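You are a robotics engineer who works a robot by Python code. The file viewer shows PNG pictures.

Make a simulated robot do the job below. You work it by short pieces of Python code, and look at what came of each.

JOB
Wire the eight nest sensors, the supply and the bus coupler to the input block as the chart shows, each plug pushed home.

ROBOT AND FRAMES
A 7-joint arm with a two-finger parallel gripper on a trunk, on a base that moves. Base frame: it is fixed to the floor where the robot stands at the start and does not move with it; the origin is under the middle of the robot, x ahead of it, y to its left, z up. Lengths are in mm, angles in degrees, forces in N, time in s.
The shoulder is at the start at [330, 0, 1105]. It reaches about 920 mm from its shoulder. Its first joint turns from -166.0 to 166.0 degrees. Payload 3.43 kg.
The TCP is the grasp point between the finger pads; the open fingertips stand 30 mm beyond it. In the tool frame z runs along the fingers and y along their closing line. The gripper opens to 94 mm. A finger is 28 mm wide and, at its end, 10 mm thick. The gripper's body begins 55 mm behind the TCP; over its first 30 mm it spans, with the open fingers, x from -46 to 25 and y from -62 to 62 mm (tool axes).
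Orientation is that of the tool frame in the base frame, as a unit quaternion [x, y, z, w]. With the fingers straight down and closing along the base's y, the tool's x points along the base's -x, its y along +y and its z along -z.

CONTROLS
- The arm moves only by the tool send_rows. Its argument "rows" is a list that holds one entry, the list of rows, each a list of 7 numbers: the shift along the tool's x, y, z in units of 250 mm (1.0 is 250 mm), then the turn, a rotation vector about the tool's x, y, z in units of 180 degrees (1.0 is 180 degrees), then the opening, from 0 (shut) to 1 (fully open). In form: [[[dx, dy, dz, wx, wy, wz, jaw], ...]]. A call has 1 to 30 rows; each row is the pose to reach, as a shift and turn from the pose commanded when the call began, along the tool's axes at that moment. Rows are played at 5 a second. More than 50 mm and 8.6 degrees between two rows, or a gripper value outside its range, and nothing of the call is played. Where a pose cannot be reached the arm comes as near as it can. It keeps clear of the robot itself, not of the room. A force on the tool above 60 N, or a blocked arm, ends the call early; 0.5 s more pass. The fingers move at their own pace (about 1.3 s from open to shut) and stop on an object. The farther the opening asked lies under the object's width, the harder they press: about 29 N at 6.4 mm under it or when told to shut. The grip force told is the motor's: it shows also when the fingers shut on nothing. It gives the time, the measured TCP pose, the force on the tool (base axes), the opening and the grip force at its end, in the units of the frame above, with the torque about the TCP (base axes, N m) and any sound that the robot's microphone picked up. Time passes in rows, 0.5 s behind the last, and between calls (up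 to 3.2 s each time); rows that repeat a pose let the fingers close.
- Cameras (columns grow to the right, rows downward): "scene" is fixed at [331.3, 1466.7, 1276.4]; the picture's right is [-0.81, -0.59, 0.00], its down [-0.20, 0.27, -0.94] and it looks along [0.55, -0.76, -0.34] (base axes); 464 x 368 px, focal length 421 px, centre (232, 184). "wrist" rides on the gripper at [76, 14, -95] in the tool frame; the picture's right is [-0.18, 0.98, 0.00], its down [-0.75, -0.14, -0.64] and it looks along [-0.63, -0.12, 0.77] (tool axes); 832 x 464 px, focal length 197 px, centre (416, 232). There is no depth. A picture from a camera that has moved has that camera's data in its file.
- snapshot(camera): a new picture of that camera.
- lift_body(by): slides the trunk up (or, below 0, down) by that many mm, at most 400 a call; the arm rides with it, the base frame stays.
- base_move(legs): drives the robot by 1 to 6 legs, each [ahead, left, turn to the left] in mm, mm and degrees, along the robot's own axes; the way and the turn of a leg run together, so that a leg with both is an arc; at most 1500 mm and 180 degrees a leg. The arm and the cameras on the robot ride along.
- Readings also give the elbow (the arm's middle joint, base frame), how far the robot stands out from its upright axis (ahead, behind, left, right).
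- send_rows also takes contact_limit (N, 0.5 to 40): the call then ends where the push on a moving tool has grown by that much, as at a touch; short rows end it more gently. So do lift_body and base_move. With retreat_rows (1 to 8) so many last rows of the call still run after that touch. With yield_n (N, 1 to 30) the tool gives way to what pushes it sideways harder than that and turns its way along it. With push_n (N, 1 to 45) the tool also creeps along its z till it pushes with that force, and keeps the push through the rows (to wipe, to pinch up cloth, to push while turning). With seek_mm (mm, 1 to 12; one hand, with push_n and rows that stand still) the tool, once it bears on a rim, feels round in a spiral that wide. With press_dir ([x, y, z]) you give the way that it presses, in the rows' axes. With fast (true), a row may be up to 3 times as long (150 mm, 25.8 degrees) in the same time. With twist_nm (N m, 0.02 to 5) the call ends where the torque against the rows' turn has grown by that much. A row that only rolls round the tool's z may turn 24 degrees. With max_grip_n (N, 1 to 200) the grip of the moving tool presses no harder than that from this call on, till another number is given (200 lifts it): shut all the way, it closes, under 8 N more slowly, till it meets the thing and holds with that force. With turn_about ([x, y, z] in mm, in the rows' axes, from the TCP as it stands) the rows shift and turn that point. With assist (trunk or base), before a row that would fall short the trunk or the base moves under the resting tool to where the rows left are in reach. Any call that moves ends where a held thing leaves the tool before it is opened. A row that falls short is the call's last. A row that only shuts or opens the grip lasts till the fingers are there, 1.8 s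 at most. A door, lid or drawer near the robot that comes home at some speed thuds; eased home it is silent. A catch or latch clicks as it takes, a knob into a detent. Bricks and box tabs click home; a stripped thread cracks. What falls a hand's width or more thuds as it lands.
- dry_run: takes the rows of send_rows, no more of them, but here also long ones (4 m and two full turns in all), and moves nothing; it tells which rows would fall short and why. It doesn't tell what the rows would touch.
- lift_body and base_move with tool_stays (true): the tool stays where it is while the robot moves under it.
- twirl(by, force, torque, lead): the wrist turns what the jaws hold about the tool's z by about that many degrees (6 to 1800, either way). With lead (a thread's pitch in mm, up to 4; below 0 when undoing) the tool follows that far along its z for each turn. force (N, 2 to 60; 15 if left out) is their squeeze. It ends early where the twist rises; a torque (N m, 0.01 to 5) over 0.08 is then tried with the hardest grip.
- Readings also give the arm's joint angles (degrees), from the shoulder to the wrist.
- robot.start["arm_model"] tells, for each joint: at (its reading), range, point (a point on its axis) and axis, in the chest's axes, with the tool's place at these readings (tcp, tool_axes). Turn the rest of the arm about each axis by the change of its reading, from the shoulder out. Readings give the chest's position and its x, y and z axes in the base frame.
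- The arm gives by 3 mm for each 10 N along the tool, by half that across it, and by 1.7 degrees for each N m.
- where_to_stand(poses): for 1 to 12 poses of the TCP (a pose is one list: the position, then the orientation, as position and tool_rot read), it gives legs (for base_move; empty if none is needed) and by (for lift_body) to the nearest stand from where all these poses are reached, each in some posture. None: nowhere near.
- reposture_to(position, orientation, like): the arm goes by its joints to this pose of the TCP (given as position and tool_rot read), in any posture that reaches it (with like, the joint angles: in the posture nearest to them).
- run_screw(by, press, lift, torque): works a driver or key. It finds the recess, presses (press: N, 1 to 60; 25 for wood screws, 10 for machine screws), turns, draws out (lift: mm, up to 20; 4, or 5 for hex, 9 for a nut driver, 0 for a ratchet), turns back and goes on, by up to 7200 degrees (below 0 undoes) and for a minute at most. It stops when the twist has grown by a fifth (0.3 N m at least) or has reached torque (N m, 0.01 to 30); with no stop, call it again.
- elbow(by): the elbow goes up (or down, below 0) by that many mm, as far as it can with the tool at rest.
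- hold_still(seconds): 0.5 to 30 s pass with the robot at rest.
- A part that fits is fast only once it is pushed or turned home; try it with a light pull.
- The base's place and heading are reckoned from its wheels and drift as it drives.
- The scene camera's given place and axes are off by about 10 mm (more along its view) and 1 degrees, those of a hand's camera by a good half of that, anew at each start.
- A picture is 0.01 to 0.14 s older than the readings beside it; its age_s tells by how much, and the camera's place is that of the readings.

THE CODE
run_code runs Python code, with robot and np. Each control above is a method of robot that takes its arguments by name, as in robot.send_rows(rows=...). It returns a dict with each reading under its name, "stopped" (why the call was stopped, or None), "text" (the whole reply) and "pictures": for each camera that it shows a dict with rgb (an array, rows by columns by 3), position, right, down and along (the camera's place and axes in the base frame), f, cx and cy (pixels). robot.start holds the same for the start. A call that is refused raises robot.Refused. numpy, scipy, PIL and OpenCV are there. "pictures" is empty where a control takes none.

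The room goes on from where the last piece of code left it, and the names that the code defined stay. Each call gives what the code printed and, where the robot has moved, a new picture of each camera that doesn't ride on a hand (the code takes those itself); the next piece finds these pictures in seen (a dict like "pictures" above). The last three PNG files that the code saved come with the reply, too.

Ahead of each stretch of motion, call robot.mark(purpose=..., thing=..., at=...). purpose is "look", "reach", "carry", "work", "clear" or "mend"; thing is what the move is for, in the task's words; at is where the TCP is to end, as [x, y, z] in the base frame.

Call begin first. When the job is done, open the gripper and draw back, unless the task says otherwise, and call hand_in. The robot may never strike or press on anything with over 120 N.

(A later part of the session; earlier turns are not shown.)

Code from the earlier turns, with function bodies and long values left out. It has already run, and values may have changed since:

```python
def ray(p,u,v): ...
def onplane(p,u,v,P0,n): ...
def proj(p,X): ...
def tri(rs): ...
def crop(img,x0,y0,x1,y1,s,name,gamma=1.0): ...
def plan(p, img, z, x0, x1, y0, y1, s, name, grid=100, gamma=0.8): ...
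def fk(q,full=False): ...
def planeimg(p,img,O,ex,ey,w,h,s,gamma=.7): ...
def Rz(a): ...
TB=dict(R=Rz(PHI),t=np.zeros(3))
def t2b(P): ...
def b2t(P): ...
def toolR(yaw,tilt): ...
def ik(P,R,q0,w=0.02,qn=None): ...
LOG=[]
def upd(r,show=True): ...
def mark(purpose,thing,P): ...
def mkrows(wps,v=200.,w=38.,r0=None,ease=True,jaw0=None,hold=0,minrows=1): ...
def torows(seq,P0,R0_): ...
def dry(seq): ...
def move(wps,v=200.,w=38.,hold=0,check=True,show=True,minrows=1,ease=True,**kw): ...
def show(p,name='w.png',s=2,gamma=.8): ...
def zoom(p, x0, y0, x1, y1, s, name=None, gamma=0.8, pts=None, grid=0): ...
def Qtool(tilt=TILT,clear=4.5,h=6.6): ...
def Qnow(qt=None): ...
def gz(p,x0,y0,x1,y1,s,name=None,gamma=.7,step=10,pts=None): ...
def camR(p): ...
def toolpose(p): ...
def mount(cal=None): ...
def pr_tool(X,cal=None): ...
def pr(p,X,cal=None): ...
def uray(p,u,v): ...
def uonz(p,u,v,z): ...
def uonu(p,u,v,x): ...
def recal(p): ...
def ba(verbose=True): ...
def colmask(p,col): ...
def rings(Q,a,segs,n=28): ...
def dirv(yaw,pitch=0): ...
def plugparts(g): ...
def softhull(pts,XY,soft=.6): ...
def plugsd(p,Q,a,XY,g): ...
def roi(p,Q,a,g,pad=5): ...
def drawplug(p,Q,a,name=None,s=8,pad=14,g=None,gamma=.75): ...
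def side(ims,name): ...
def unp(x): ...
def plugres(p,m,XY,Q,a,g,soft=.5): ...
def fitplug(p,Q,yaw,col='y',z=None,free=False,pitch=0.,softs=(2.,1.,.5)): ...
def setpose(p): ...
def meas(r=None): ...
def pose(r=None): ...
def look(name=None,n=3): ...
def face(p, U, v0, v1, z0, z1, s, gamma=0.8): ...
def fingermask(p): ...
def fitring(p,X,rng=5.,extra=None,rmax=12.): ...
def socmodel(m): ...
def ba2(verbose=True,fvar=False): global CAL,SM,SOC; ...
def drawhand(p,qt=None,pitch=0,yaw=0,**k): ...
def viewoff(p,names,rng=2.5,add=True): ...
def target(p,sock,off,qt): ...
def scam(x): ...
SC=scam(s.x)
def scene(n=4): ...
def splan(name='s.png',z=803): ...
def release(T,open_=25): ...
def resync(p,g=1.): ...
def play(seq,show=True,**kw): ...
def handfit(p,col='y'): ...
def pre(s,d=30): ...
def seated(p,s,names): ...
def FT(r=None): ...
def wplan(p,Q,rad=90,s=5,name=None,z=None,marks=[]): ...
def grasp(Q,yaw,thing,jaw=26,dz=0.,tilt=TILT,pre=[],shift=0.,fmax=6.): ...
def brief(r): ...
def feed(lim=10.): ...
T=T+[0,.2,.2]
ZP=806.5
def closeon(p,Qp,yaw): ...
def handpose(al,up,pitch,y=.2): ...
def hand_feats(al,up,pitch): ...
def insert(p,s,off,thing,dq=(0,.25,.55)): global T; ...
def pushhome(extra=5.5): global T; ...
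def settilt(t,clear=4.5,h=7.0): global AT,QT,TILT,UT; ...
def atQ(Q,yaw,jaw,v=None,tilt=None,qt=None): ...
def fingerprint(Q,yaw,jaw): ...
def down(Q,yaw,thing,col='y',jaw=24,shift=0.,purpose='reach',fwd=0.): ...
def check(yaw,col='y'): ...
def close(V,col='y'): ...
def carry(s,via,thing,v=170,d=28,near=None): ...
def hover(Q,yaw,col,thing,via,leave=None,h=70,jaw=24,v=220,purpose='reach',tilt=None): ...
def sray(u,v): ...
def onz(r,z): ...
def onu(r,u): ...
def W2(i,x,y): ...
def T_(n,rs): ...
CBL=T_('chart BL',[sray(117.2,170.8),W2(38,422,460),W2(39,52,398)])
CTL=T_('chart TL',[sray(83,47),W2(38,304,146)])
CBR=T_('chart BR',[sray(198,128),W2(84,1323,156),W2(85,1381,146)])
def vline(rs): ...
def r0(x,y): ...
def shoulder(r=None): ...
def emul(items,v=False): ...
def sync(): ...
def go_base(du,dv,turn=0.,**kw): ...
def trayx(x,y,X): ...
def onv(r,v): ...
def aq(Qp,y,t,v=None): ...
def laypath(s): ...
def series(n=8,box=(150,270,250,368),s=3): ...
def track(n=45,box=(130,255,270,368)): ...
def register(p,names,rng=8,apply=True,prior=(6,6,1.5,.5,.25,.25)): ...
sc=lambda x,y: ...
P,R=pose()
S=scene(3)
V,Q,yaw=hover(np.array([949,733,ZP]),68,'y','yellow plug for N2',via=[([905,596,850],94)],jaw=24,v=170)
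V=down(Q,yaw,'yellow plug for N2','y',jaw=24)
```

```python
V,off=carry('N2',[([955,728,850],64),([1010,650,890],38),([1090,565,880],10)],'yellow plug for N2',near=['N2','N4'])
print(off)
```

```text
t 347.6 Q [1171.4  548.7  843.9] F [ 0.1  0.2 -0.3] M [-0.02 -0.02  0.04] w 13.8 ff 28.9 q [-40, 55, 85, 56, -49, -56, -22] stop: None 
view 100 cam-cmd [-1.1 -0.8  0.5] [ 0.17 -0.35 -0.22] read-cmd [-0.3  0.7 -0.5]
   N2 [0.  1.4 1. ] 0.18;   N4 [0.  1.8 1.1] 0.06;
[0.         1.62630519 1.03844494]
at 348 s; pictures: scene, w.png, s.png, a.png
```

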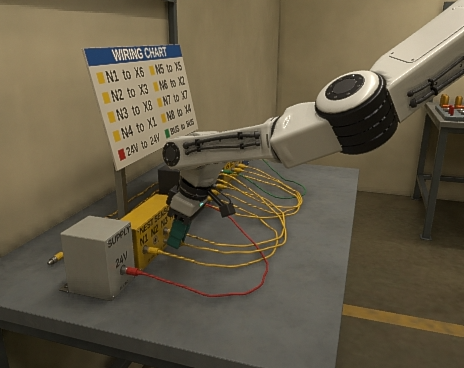

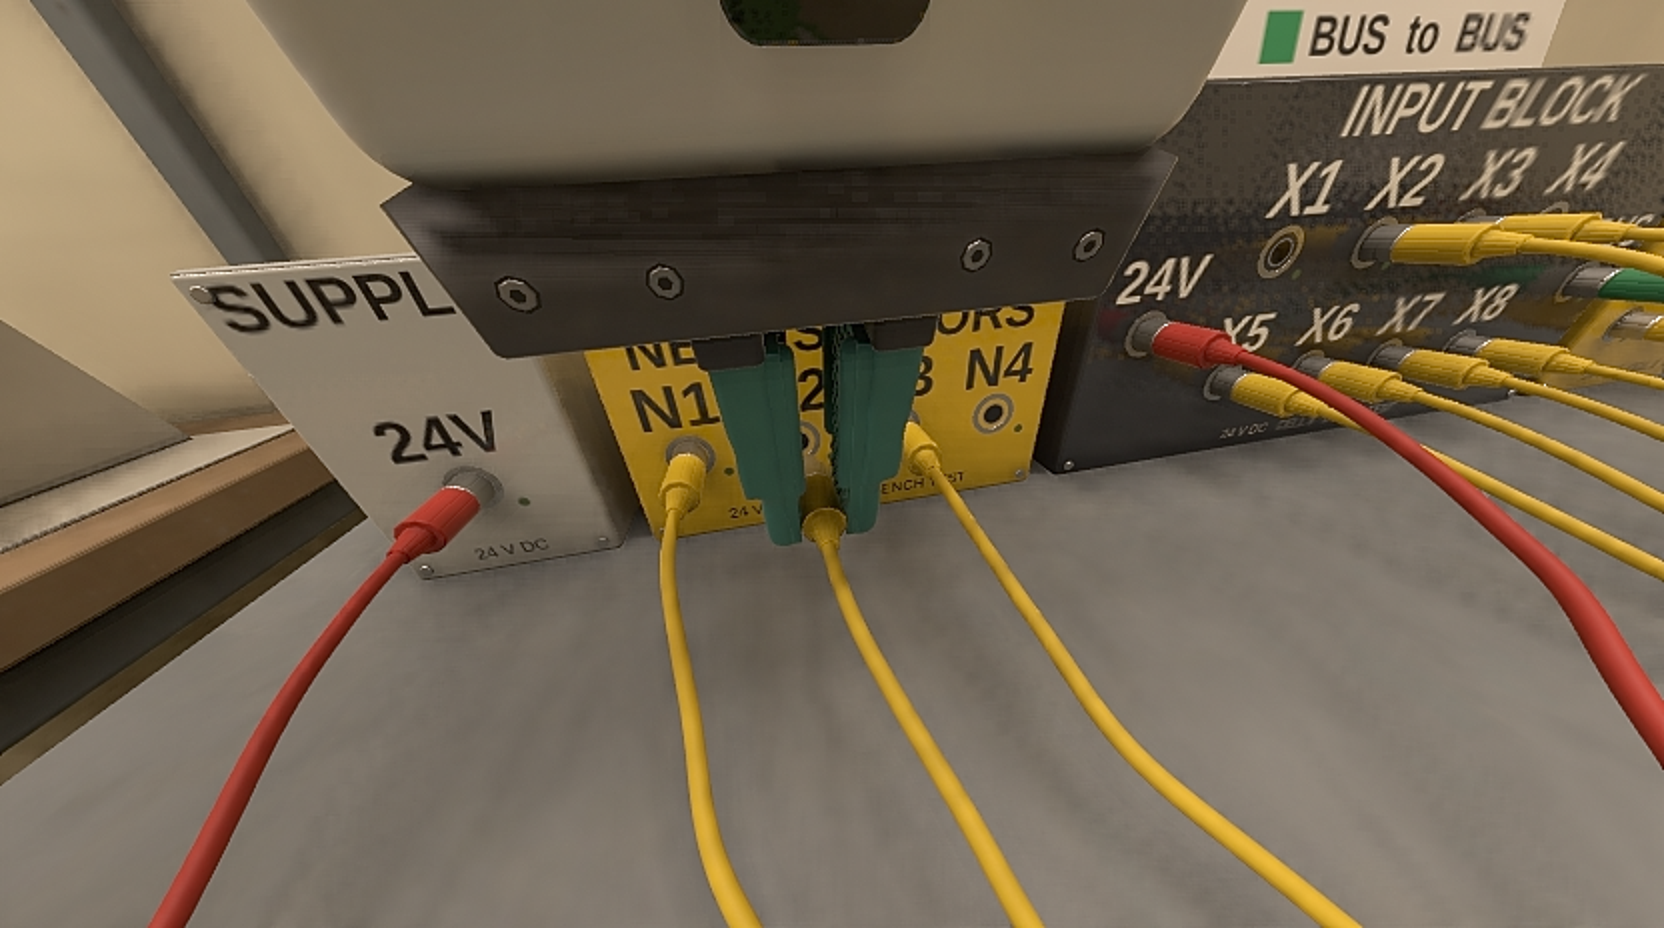

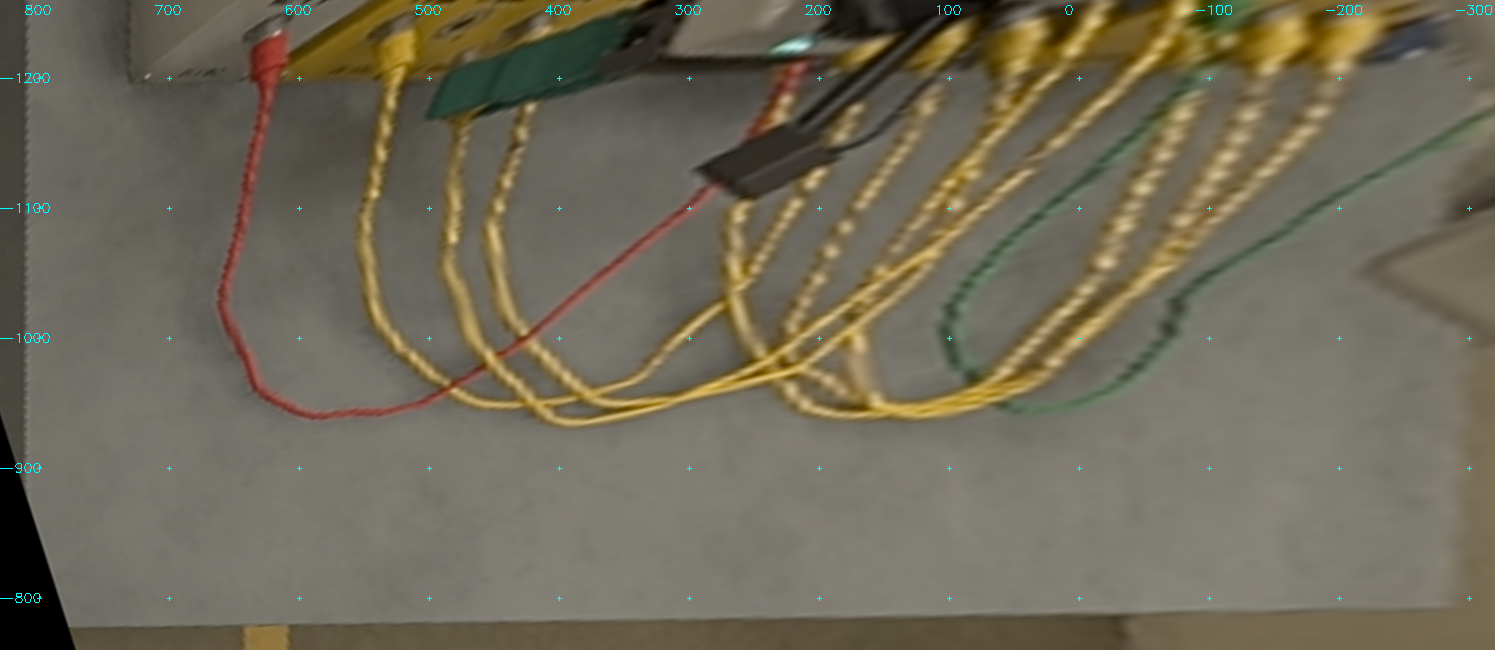

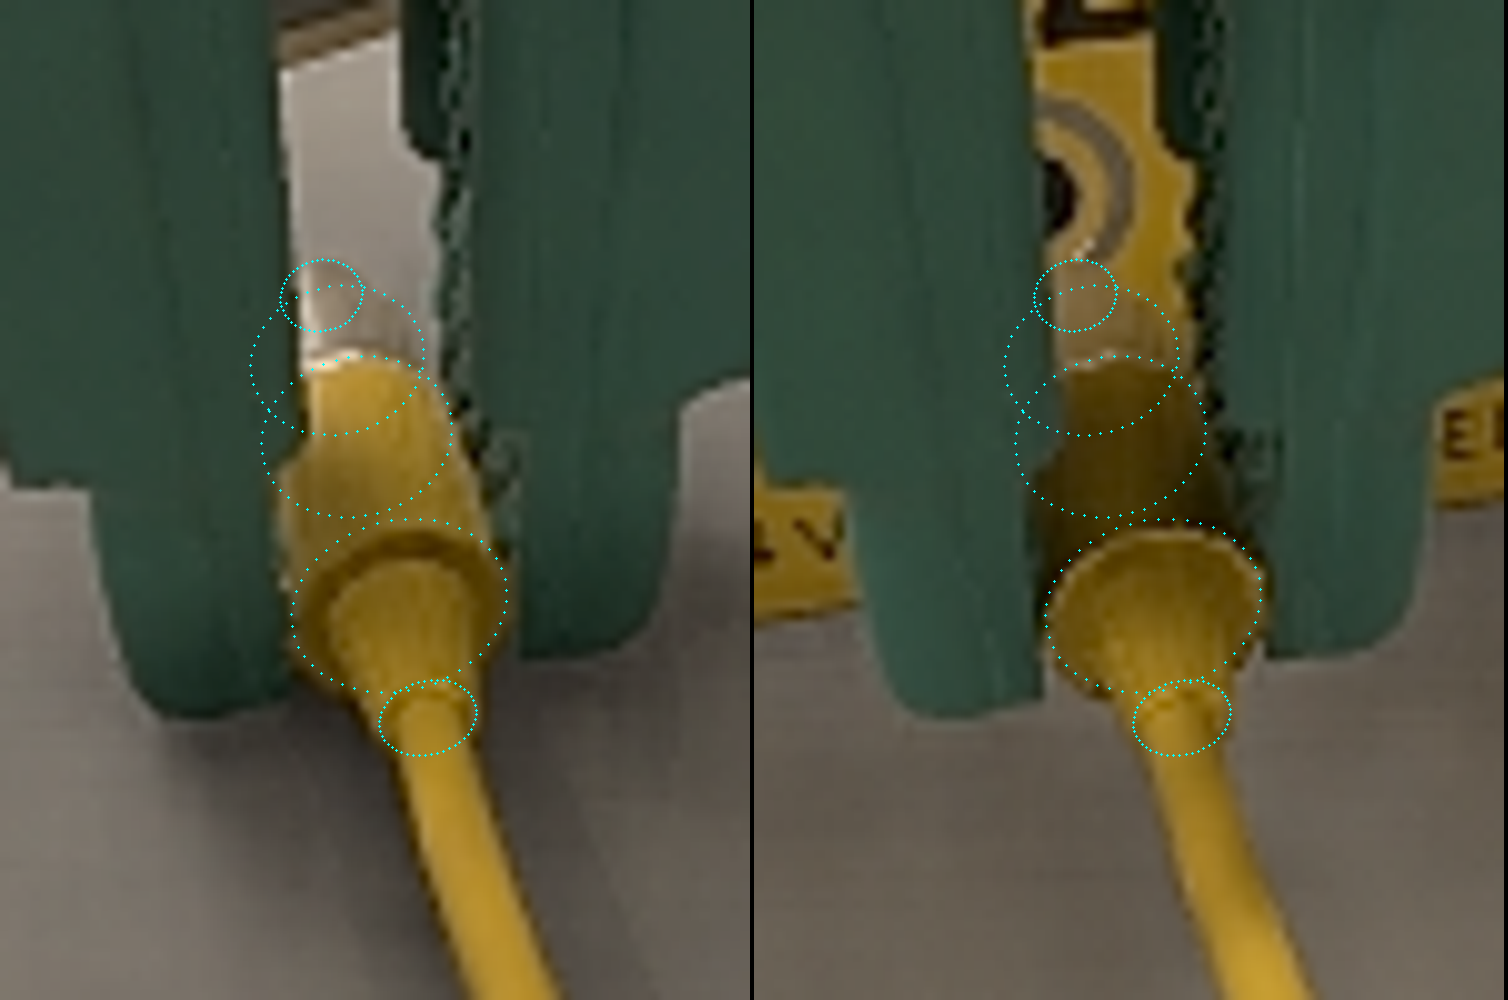

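```python
off=np.array([0,1.45,1.0])
ok=insert(V,'N2',off,'yellow plug into N2',dq=(-.3,.1,.35));print(ok)
V2=look('inN2');show(V2);splan();seated(V2,'N2',['N4'])
```

```text
T [1200.5  550.7  844.3]
t 350.1 Q [1196.1  550.5  845.1] F [-1.  -0.8  1.1] M [0.02 0.02 0.01] w 13.7 ff 28.9 q [-35, 56, 81, 47, -52, -54, -17] stop: stopped in row 8: the force on the tool chang 
depth -4.3
t 351.4 Q [1200.7  550.1  845.1] F [-13.4   0.2   3.5] M [-0.01  0.19  0.02] w 13.7 ff 29.2 q [-33, 56, 79, 44, -53, -54, -16] stop: None {'heard': 'snap'}
t 352.2 Q [1200.7  550.1  845. ] F [ 4.7  1.4 -3.4] M [0.03 0.   0.01] w 13.7 ff 28.7 q [-34, 56, 80, 46, -52, -54, -17] stop: None {'mean force': [3.18, 2.12, -3.22]}
True
view 101 cam-cmd [ 0.5 -0.6 -0.4] [ 0.07 -0.31 -0.11] read-cmd [ 1.4 -0.4  0.3]
   N4 [ 0.   1.4 -0.6] 0.05;
seat offset along,left,up [-0.3 -0.  -0.5]
at 352 s; pictures: scene, w.png, s.png
```

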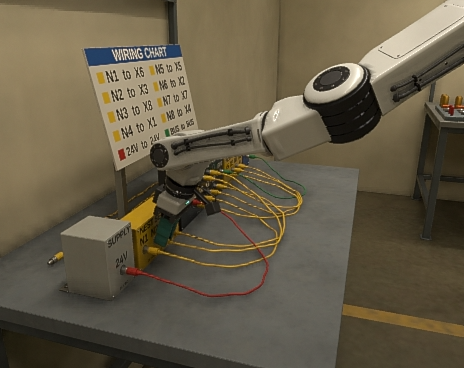

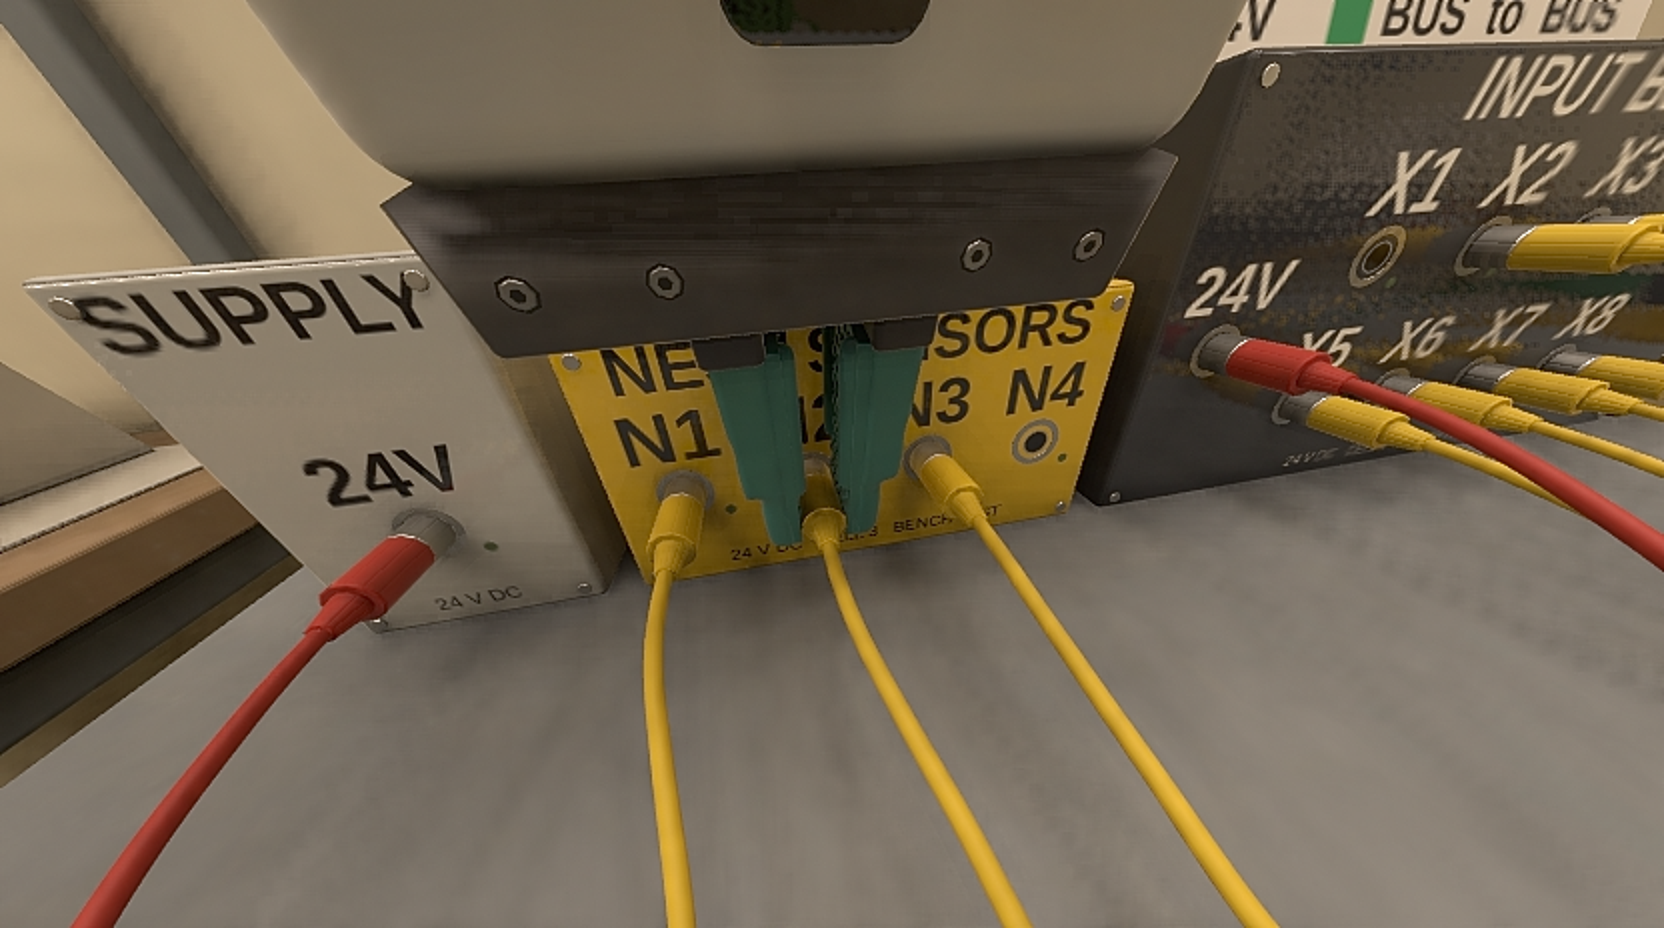

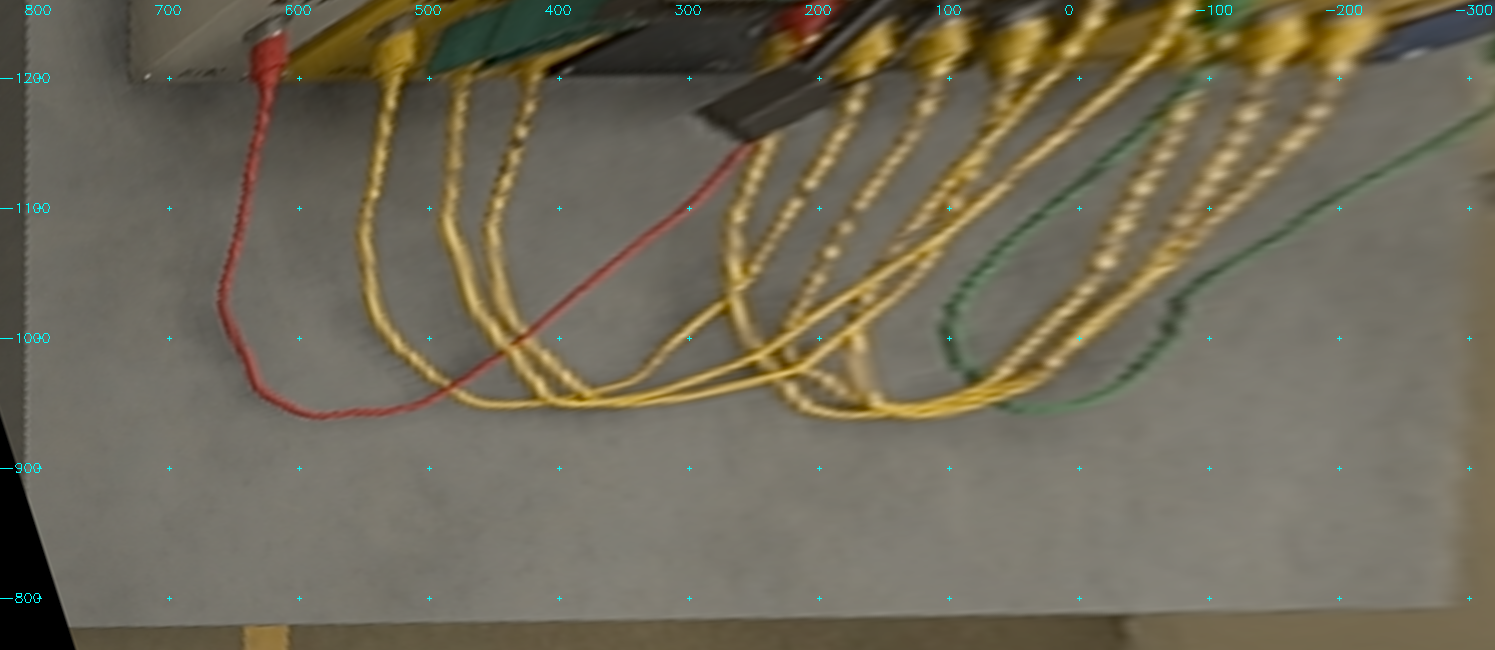

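```python
settilt(10)
SH0=shoulder();print(SH0)
F=(870,620,1386)
pre_=[(SH0,(1120,550,930),8,18),(SH0,(960,620,1000),62,12),(F,(1403,650,950),88,10),(F,(1403,653,806),88,10),(F,(1403,690,880),88,15),(F,(1400,790,1100),80,38),(F,(1400,815,1330),45,58),(F,(1420,830,1540),5,68)]
for Wk in [(560,480,1386),(560,540,1386),(540,440,1386)]:
  for (y1,y2,y3,t1,t2,t3) in [(-40,-20,0,68,58,42),(-60,-40,-10,68,58,42),(-20,0,15,55,45,32),(-40,-10,15,50,40,28)]:
    tl=[(Wk,(1110,450,1565),-12,68),(Wk,(1050,150,1565),-30,68),(Wk,(920,-130,1540),y1,t1),(Wk,(915,-100,1470),y1,t1),(Wk,(915,110,1370),y2,t2),(Wk,(915,330,1210),y3,t3),(Wk,(925,520,1020),25,20),(Wk,(1040,480,900),10,14),(Wk,(1201,452,844),1,10),
      (Wk,(1000,250,930),-40,20),(Wk,(880,-10,806),-90,20),(Wk,(1050,280,950),-20,20),(Wk,(1204,322,904),1,20)]
    print(Wk,(y1,y2,y3,t1,t2,t3),emul(pre_+tl)[:130])
settilt(20)
```

```text
[ 532.31071281  505.1568587  1387.3       ]
Traceback (most recent call last):
  File "code136", line 9, in <module>
    print(Wk,(y1,y2,y3,t1,t2,t3),emul(pre_+tl)[:130])
                                 ~~~~^^^^^^^^^
  File "code109", line 7, in emul
    P0,R0_=pose();return robot.dry_run(rows=[torows(seq,P0,R0_)])['text'][:170]
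                         ~~~~~~~~~~~~~^^^^^^^^^^^^^^^^^^^^^^^^^^^
Refused: row 20 goes too far
at 352 s; pictures: scene
```

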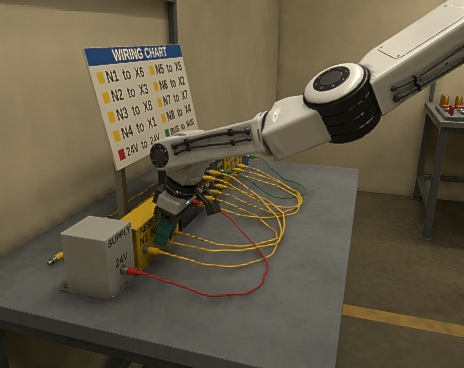

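```python
try:
  settilt(10)
  for Wk in [(560,480,1386),(560,540,1386),(540,440,1386)]:
    for (y1,y2,y3,t1,t2,t3) in [(-40,-20,0,68,58,42),(-60,-40,-10,68,58,42),(-20,0,15,55,45,32),(-40,-10,15,50,40,28)]:
      tl=[(Wk,(1110,450,1565),-12,68),(Wk,(1050,150,1565),-30,68),(Wk,(920,-130,1540),y1,t1),(Wk,(915,-100,1470),y1,t1),(Wk,(915,110,1370),y2,t2),(Wk,(915,330,1210),y3,t3),(Wk,(925,520,1020),25,20),(Wk,(1040,480,900),10,14),(Wk,(1201,452,844),1,10)]
      print(Wk,(y1,y2,y3,t1,t2,t3),emul(pre_+tl)[:130])
finally: settilt(20)
```

```text
(560, 480, 1386) (-40, -20, 0, 68, 58, 42) every row is in reach
(560, 480, 1386) (-60, -40, -10, 68, 58, 42) would fall short: row 14 (row 14: the arm would meet the robot's body; short by 4.0 mm and 0.0 degrees; another posture of the arm
(560, 480, 1386) (-20, 0, 15, 55, 45, 32) every row is in reach
(560, 480, 1386) (-40, -10, 15, 50, 40, 28) every row is in reach
(560, 540, 1386) (-40, -20, 0, 68, 58, 42) every row is in reach
(560, 540, 1386) (-60, -40, -10, 68, 58, 42) every row is in reach
(560, 540, 1386) (-20, 0, 15, 55, 45, 32) every row is in reach
(560, 540, 1386) (-40, -10, 15, 50, 40, 28) every row is in reach
(540, 440, 1386) (-40, -20, 0, 68, 58, 42) every row is in reach
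(540, 440, 1386) (-60, -40, -10, 68, 58, 42) would fall short: row 14, 15 (row 14: the arm would meet the robot's body; short by 34.0 mm and 5.0 degrees; another posture of th
(540, 440, 1386) (-20, 0, 15, 55, 45, 32) every row is in reach
(540, 440, 1386) (-40, -10, 15, 50, 40, 28) every row is in reach
at 352 s; pictures: scene
```

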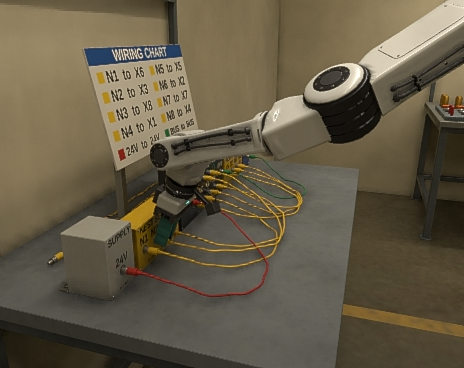

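```python
def armpts(r):
    q=np.array(r['joint angles']);_,_,pts,axs=fk(q,True)
    Cx=np.array(r['chest axes']).T;Cp=np.array(r['chest position'])
    return b2t(pts@Cx.T+Cp),(axs@Cx.T)@TB['R']
def spx(X):
    d=np.asarray(X)-SC['position'];z=d@SC['along'];return np.round([SC['cx']+SC['f']*(d@SC['right'])/z,SC['cy']+SC['f']*(d@SC['down'])/z,z])
for t in (267.3,258.3,240.8,270.7,286.3):
    l=[l for l in LOG if abs(l.get('time_s',0)-t)<.06][0];pts,axs=armpts(l)
    print(t,'wrist',pts[5].round(),'J6 axis',axs[5].round(2),'J5 axis',axs[4].round(2));print('   ',[(s,spx(pts[5]+axs[5]*s).tolist()) for s in(-100,-60,0,60,100)])
```

```text
267.3 wrist [ 860.  289. 1095.] J6 axis [-0.77 -0.6   0.22] J5 axis [ 0.62 -0.79 -0.  ]
    [(-100, [291.0, 128.0, 973.0]), (-60, [306.0, 123.0, 982.0]), (0, [328.0, 116.0, 996.0]), (60, [350.0, 109.0, 1011.0]), (100, [364.0, 104.0, 1020.0])]
258.3 wrist [1075.  677. 1063.] J6 axis [ 0.49 -0.86  0.17] J5 axis [ 0.86  0.44 -0.25]
    [(-100, [179.0, 195.0, 640.0]), (-60, [177.0, 183.0, 674.0]), (0, [174.0, 166.0, 725.0]), (60, [172.0, 152.0, 777.0]), (100, [170.0, 144.0, 811.0])]
240.8 wrist [1064.  160. 1056.] J6 axis [-0.71 -0.62 -0.33] J5 axis [ 0.64 -0.77  0.05]
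    [(-100, [228.0, 110.0, 1143.0]), (-60, [240.0, 114.0, 1161.0]), (0, [259.0, 119.0, 1187.0]), (60, [277.0, 125.0, 1214.0]), (100, [288.0, 128.0, 1232.0])]
270.7 wrist [ 865.  274. 1026.] J6 axis [-0.74 -0.64  0.24] J5 axis [ 0.63 -0.77 -0.12]
    [(-100, [290.0, 157.0, 1007.0]), (-60, [304.0, 151.0, 1018.0]), (0, [325.0, 143.0, 1034.0]), (60, [345.0, 135.0, 1050.0]), (100, [359.0, 130.0, 1061.0])]
286.3 wrist [1217.  662. 1237.] J6 axis [-0.4  -0.85 -0.34] J5 axis [ 0.82 -0.5   0.28]
    [(-100, [39.0, 41.0, 651.0]), (-60, [64.0, 49.0, 681.0]), (0, [97.0, 61.0, 726.0]), (60, [127.0, 72.0, 771.0]), (100, [144.0, 78.0, 801.0])]
at 352 s; pictures: none, as the robot has not moved
```

```python
mark('clear','plug in N2',pose()[0]-pose()[1][:,2]*45)
w0=release(T)
wps=w0+[atQ([1085,570,945],20,26),atQ([980,612,1005],68,26)]
mark('reach','rear yellow cable for N4',atQ([1403,655,880],88,26)[0])
r=move(wps,v=220)
sh=shoulder();r=go_base(862-sh[0],620-sh[1])
V=look('backL2');show(V);print(armpts(r)[0].round())
```

```text
t 352.9 Q [1202.   549.   846.5] F [ 0.2  0.3 -0.1] M [-0.02 -0.03  0.02] w 24.9 ff 0.0 q [-34, 56, 80, 45, -52, -54, -16] stop: None 
t 356.0 Q [ 980.5  613.  1005.4] F [ 0.4 -0.3  0.4] M [ 0.    0.   -0.02] w 26.5 ff 0.0 q [-61, 60, 88, 107, -42, -107, -106] stop: None 
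t 359.3 Q [1305.8  728.9 1006. ] F [ 1.  -0.   0.2] M [-0.   -0.01 -0.01] w 26.5 ff 0.1 q [-61, 60, 88, 107, -42, -107, -106] stop: None 
shoulder [ 858.2  623.  1386.4] heading [311.0, 748.7, 18.0]
view 102 cam-cmd [-1.2  0.3  0. ] [0.15 0.01 0.1 ] read-cmd [0. 0. 0.]
[[ 858.  623. 1487.]
 [ 858.  623. 1387.]
 [ 905.  707. 1331.]
 [1048.  886. 1203.]
 [1148.  837. 1204.]
 [1270.  640. 1224.]
 [1279.  662. 1159.]]
at 359 s; pictures: scene, w.png
```

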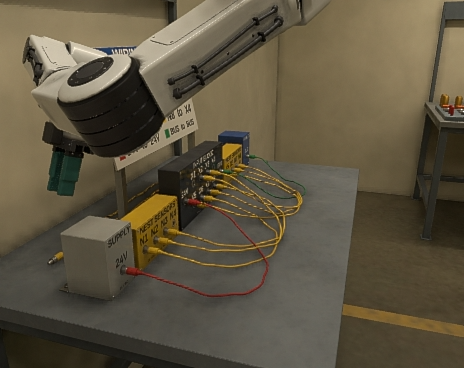

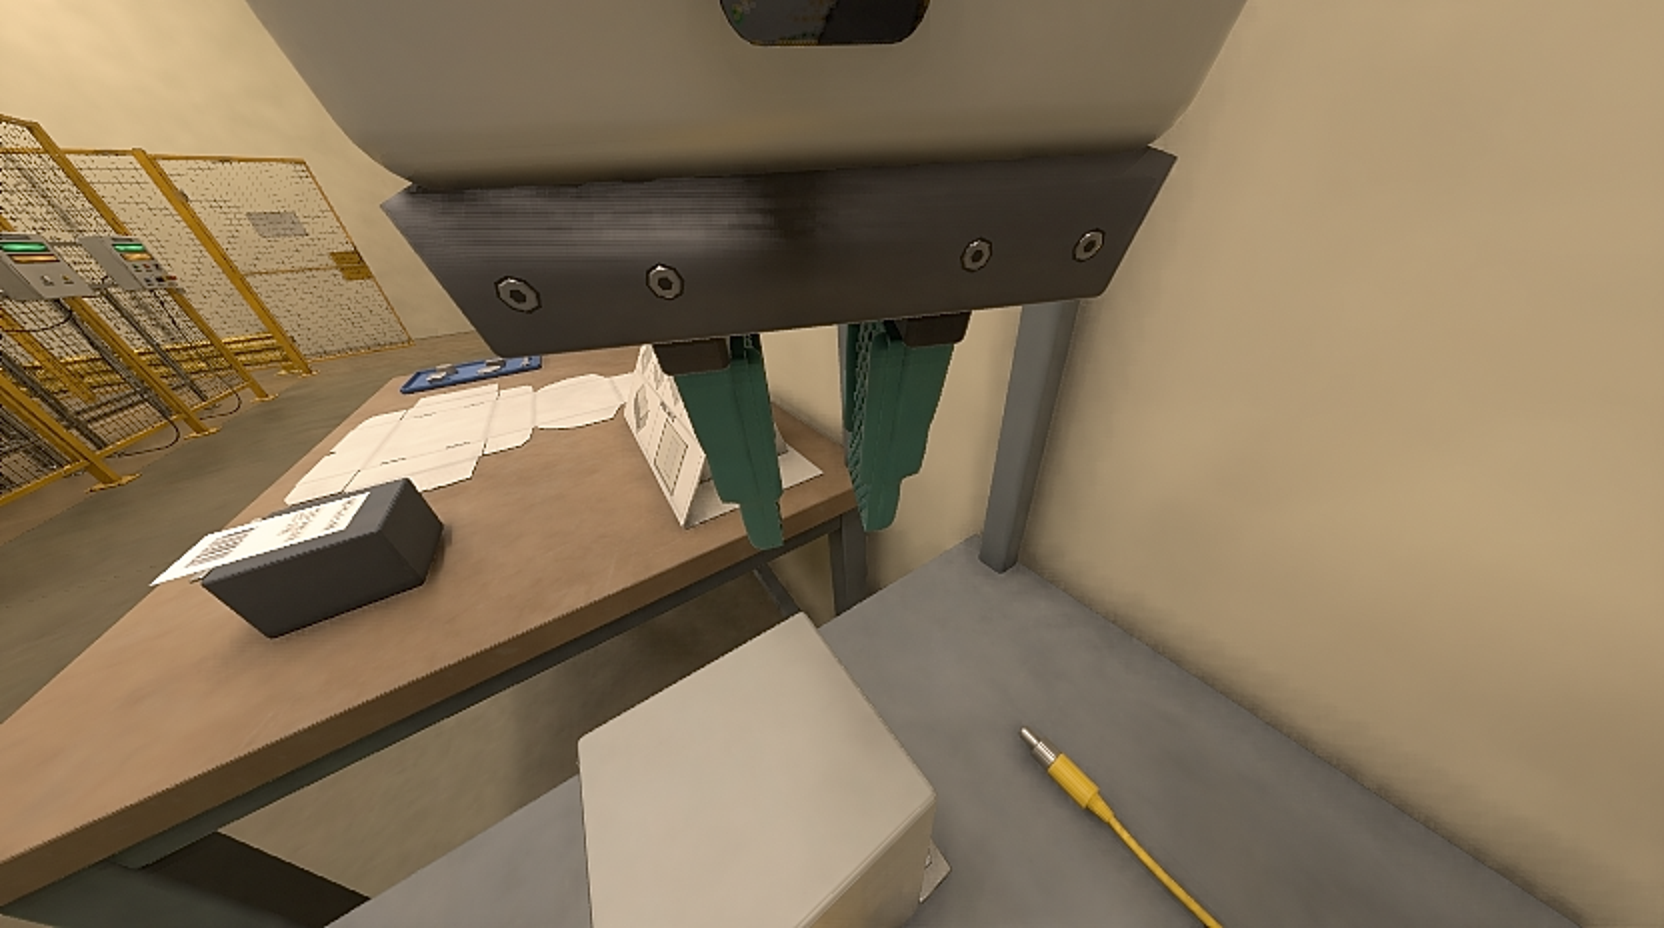

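```python
i=V['id']
print([onz(W2(i,*p),929).round(1) for p in[(803,612),(935,793),(578,738)]])
Q2,y2,_=fitplug(V,onz(W2(i,1036,743),806.5),88.5,'y',softs=(4.,2.,1.,.5))
print('upright',[onz(W2(i,*p),799.5).round() for p in[(978,561),(1000,573),(1018,563)]])
```

```text
[array([1293.4,  732.2,  929. ]), array([1295.1,  644.9,  929. ]), array([1195.2,  731.2,  929. ])]
plug [1403.5  653.4  806.5] yaw 89.0 pitch 0.0 rms 0.098
upright [array([1503.,  784.,  800.]), array([1507.,  761.,  800.]), array([1532.,  760.,  800.])]
at 359 s; pictures: none, as the robot has not moved
```

```python
Q=Q2.copy();yaw=y2
wps=[atQ([1392,712,950],85,26),atQ([1403.5,662,872],yaw,26,120)]
mark('reach','rear yellow plug for N4',wps[-1][0])
r=move(wps,v=160)
V=look('B2');resync(V);show(V)
Q,yaw,_=fitplug(V,Q,yaw,'y',softs=(4.,2.,1.,.5))
side([drawplug(V,Q,dirv(yaw)),wplan(V,Q-dirv(yaw)*20,70,5,marks=fingerprint(Q,yaw,24))],'a.png')
pts,axs=armpts(r);print(pts.round(),axs[5].round(2))
def chartdist(X,side='L'):
    a,b=(CBL,CTL) if side=='L' else (CBR,CBR+CTL-CBL)
    t=np.clip((X-a)@(b-a)/((b-a)@(b-a)),0,1);return np.linalg.norm(X-a-t*(b-a))
print('hub end',chartdist(pts[5]+axs[5]*50).round(),'forearm',[chartdist(pts[5]+(pts[4]-pts[5])*k).round() for k in(0,.2,.4,.7,1)])
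```

```text
t 361.4 Q [1403.1  661.4  870.8] F [ 0.6 -0.1  0.5] M [-0.02 -0.02  0.01] w 26.5 ff 0.1 q [-31, 54, 79, 61, -36, -92, -119] stop: None 
view 103 cam-cmd [-0.6  0.1 -0.6] [ 0.4   0.38 -0.23] read-cmd [-0.3 -0.7 -1.4]
plug [1403.9  653.6  806.5] yaw 89.0 pitch 0.0 rms 0.097
[[ 858.  622. 1486.]
 [ 858.  622. 1386.]
 [ 936.  669. 1321.]
 [1139.  748. 1176.]
 [1242.  725. 1139.]
 [1402.  564. 1088.]
 [1403.  588. 1023.]] [-0.51 -0.81 -0.3 ]
hub end 51.0 forearm [np.float64(95.0), np.float64(108.0), np.float64(137.0), np.float64(193.0), np.float64(256.0)]
at 361 s; pictures: scene, w.png, a.png
```

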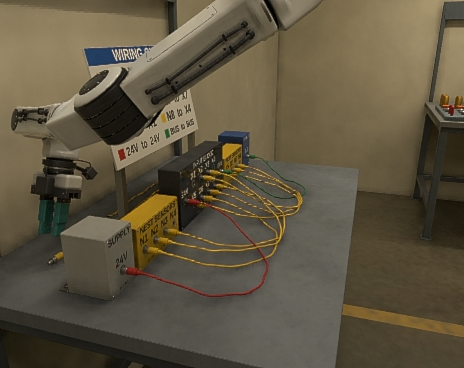

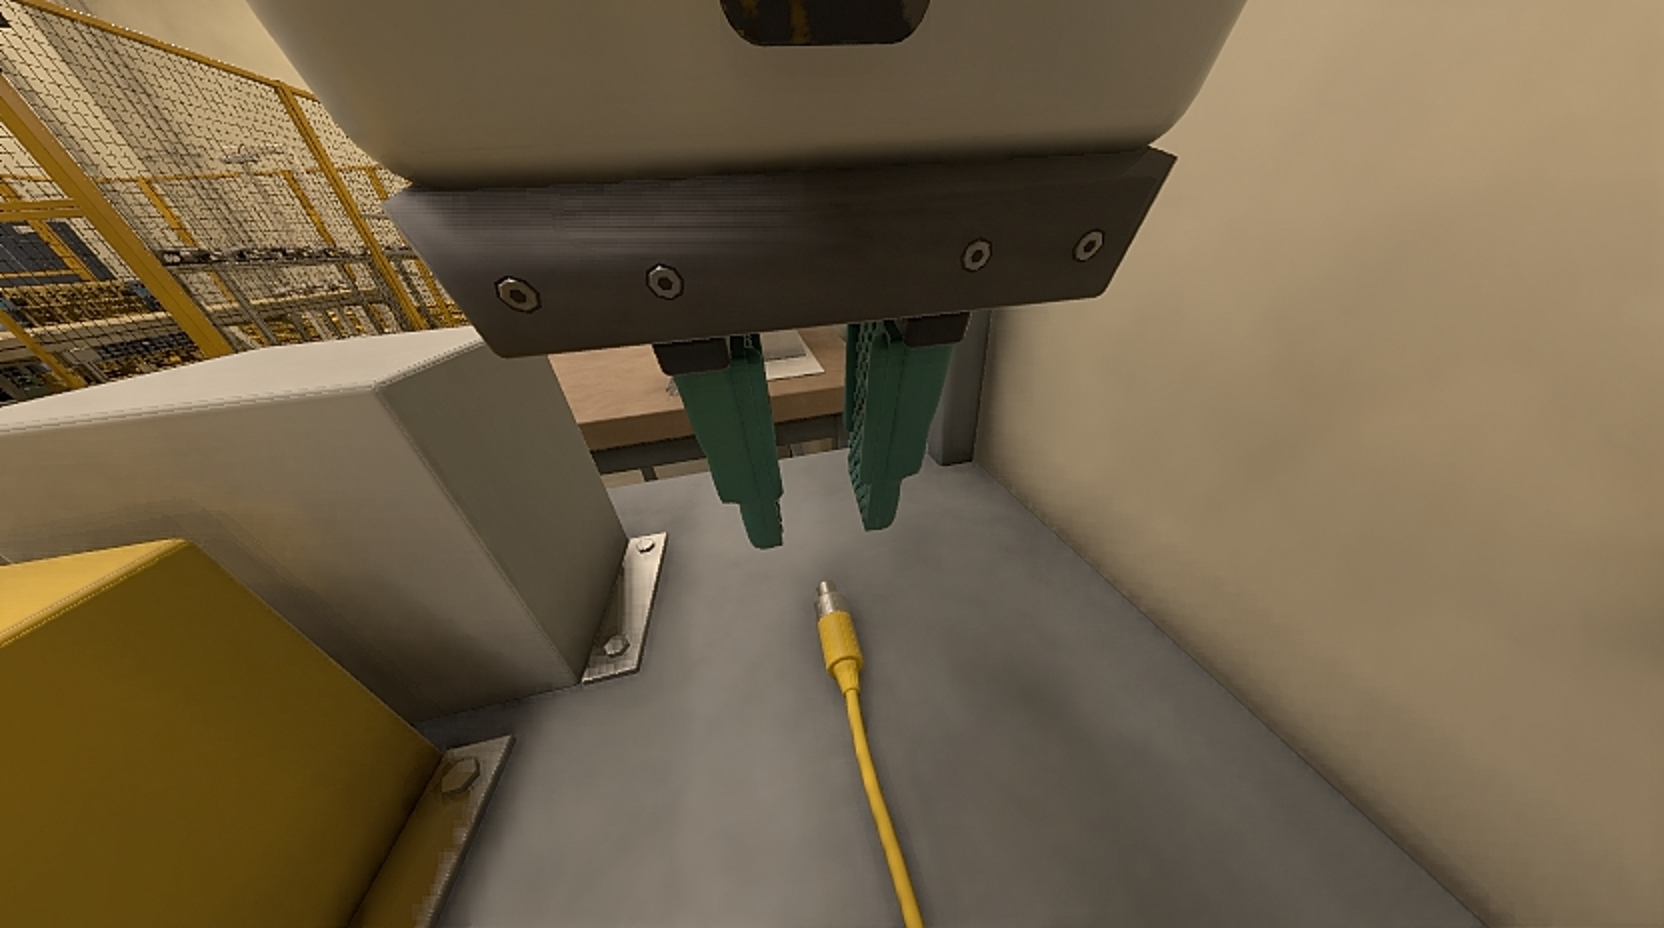

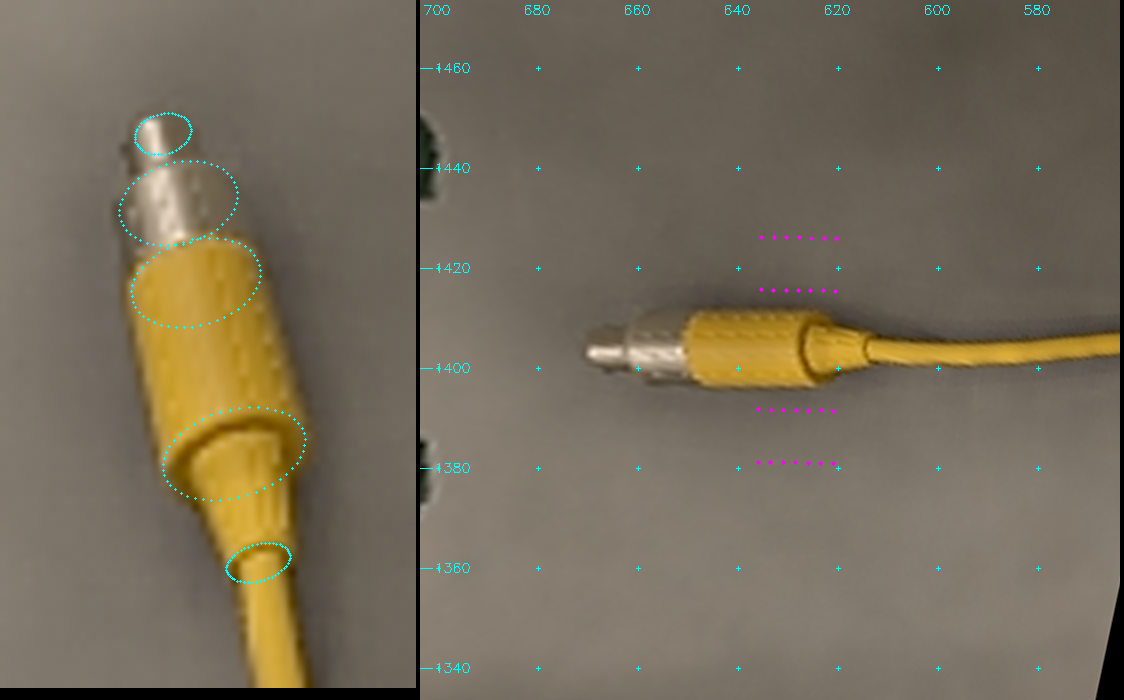

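```python
V=down(Q,yaw,'rear yellow plug for N4','y',jaw=24)
ok=False
if V['fit'][2]<8: ok,Wg=close(V);print(ok)
```

```text
t 363.3 Q [1405.3  652.2  807. ] F [-1.3 -2.3  3.9] M [-0.07  0.13  0.02] w 24.0 ff 1.0 q [-24, 52, 78, 48, -35, -82, -118] stop: None {'mean force': [-1.54, -2.26, 4.83]}
view 104 cam-cmd [ 0.4 -0.4  1.5] [-0.12 -0.04  0.32] read-cmd [ 1.4 -1.4  1.6]
plug [1403.7  653.7  807. ] yaw 88.9 pitch 0.0 rms 0.091
Fz 4.8  plug along 0.5 left 0.6 dyaw -0.2
t 364.6 Q [1405.1  652.5  807. ] F [-1.1 -0.6  4.7] M [-0.07  0.04 -0.04] w 13.4 ff 28.9 q [-24, 52, 78, 48, -35, -82, -118] stop: None {'mean force': [-1.19, -1.62, 4.29]}
view 105 cam-cmd [ 1.4 -0.   0.3] [-0.38 -0.01  0.33] read-cmd [ 1.9 -1.5  1.1]
True
at 365 s; pictures: scene, g.png
```

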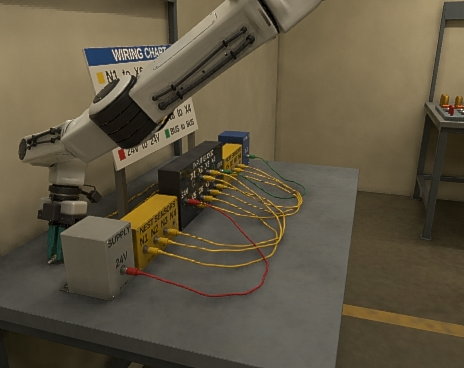

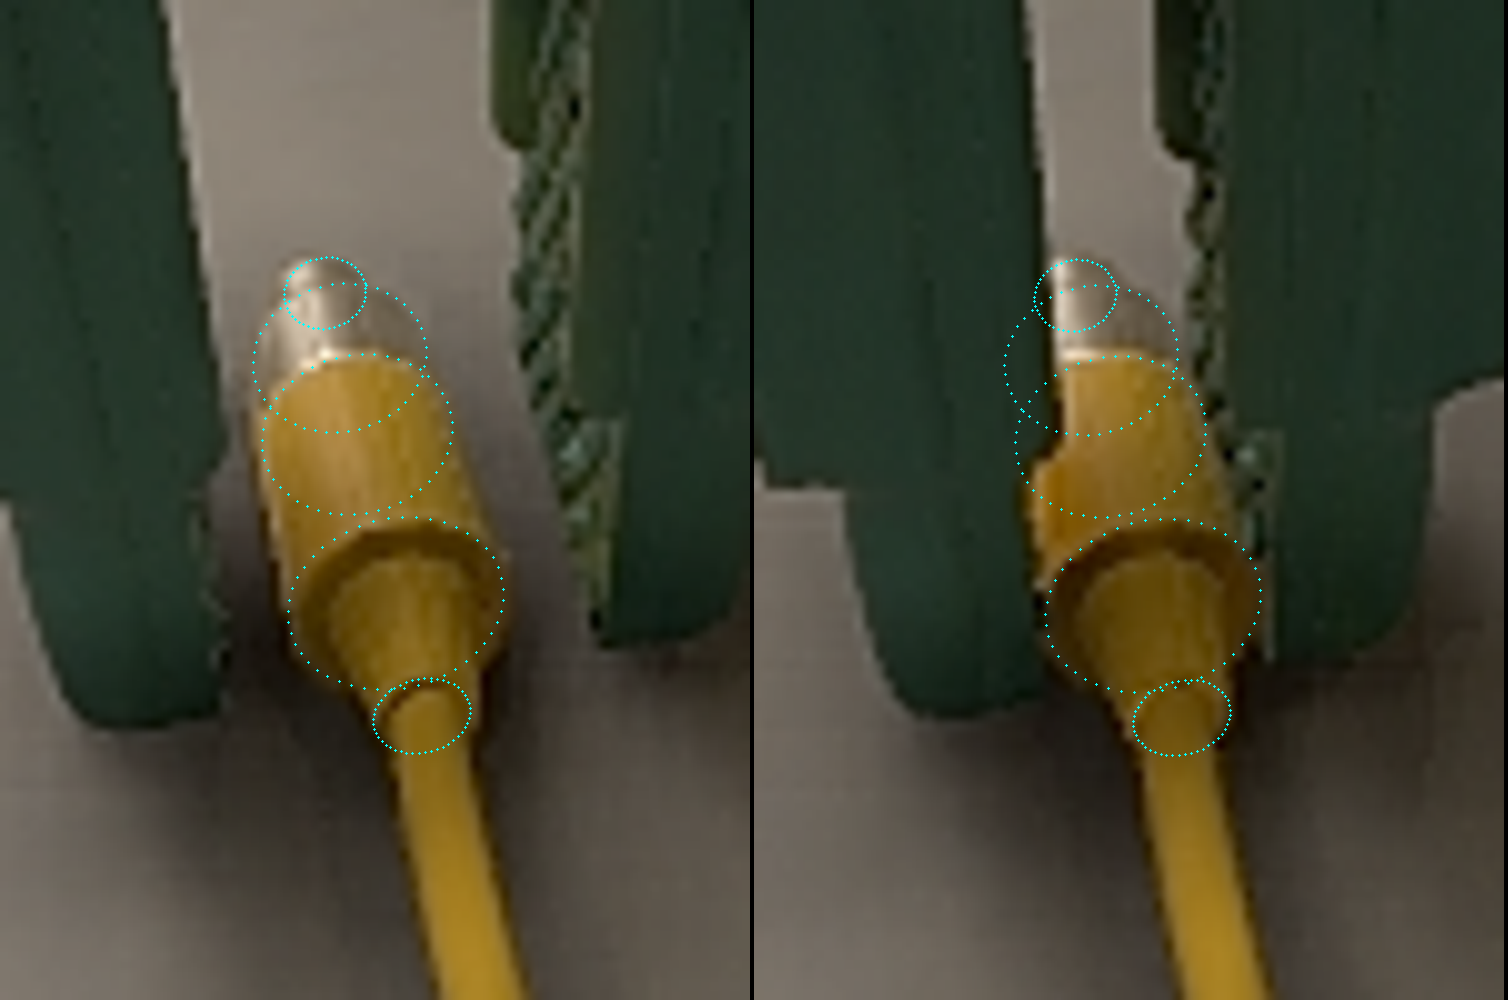

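```python
wps=[aq([1403,682,858],89,21,130),aq([1398,790,1060],84,42),aq([1392,838,1320],48,67),aq([1402,832,1460],15,76,150),aq([1410,838,1560],5,78,90)]
mark('carry','rear yellow cable for N4',wps[-1][0])
r=move(wps,v=200)
V=look('hang2');S=scene(2);crop(S['img'],0,0,300,368,2.5,'c.png',gamma=.7)
side([drawhand(Wg,s=10,pad=25),drawhand(V,s=10,pad=25)],'a.png')
if not r['stopped'] and r['width']>12.8 and np.linalg.norm(r['force'])<3:
    sh=shoulder();du,dv=560-sh[0],520-sh[1]
    mark('carry','rear yellow cable for N4',pose()[0]+np.array([du,dv,0]))
    r=go_base(du,dv)
    tr=track(80,(150,278,280,368));X=np.array([onz(sray(*p),910) for p in tr]);print(len(X),X[::4,:2].round().T)
```

```text
t 370.2 Q [1405.9  841.7 1559.7] F [-0.4 -0.9 -1.8] M [-0.02 -0.02  0.01] w 13.4 ff 29.4 q [-71, 80, 37, 109, -56, -75, -25] stop: None 
view 106 cam-cmd [-4.3  3.5  0.3] [-0.38 -0.23  0.14] read-cmd [-4.   3.5 -0.4]
t 373.3 Q [1104.1  740.6 1558. ] F [-0.3 -0.2 -0.2] M [-0.05 -0.03  0.  ] w 13.4 ff 29.2 q [-67, 76, 32, 110, -53, -79, -22] stop: None 
shoulder [ 555.4  518.  1386.6] heading [56.6, 551.8, 18.7]
12 [[1011. 1028. 1044.]
 [ 777.  795.  817.]]
at 375 s; pictures: scene, c.png, a.png
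```

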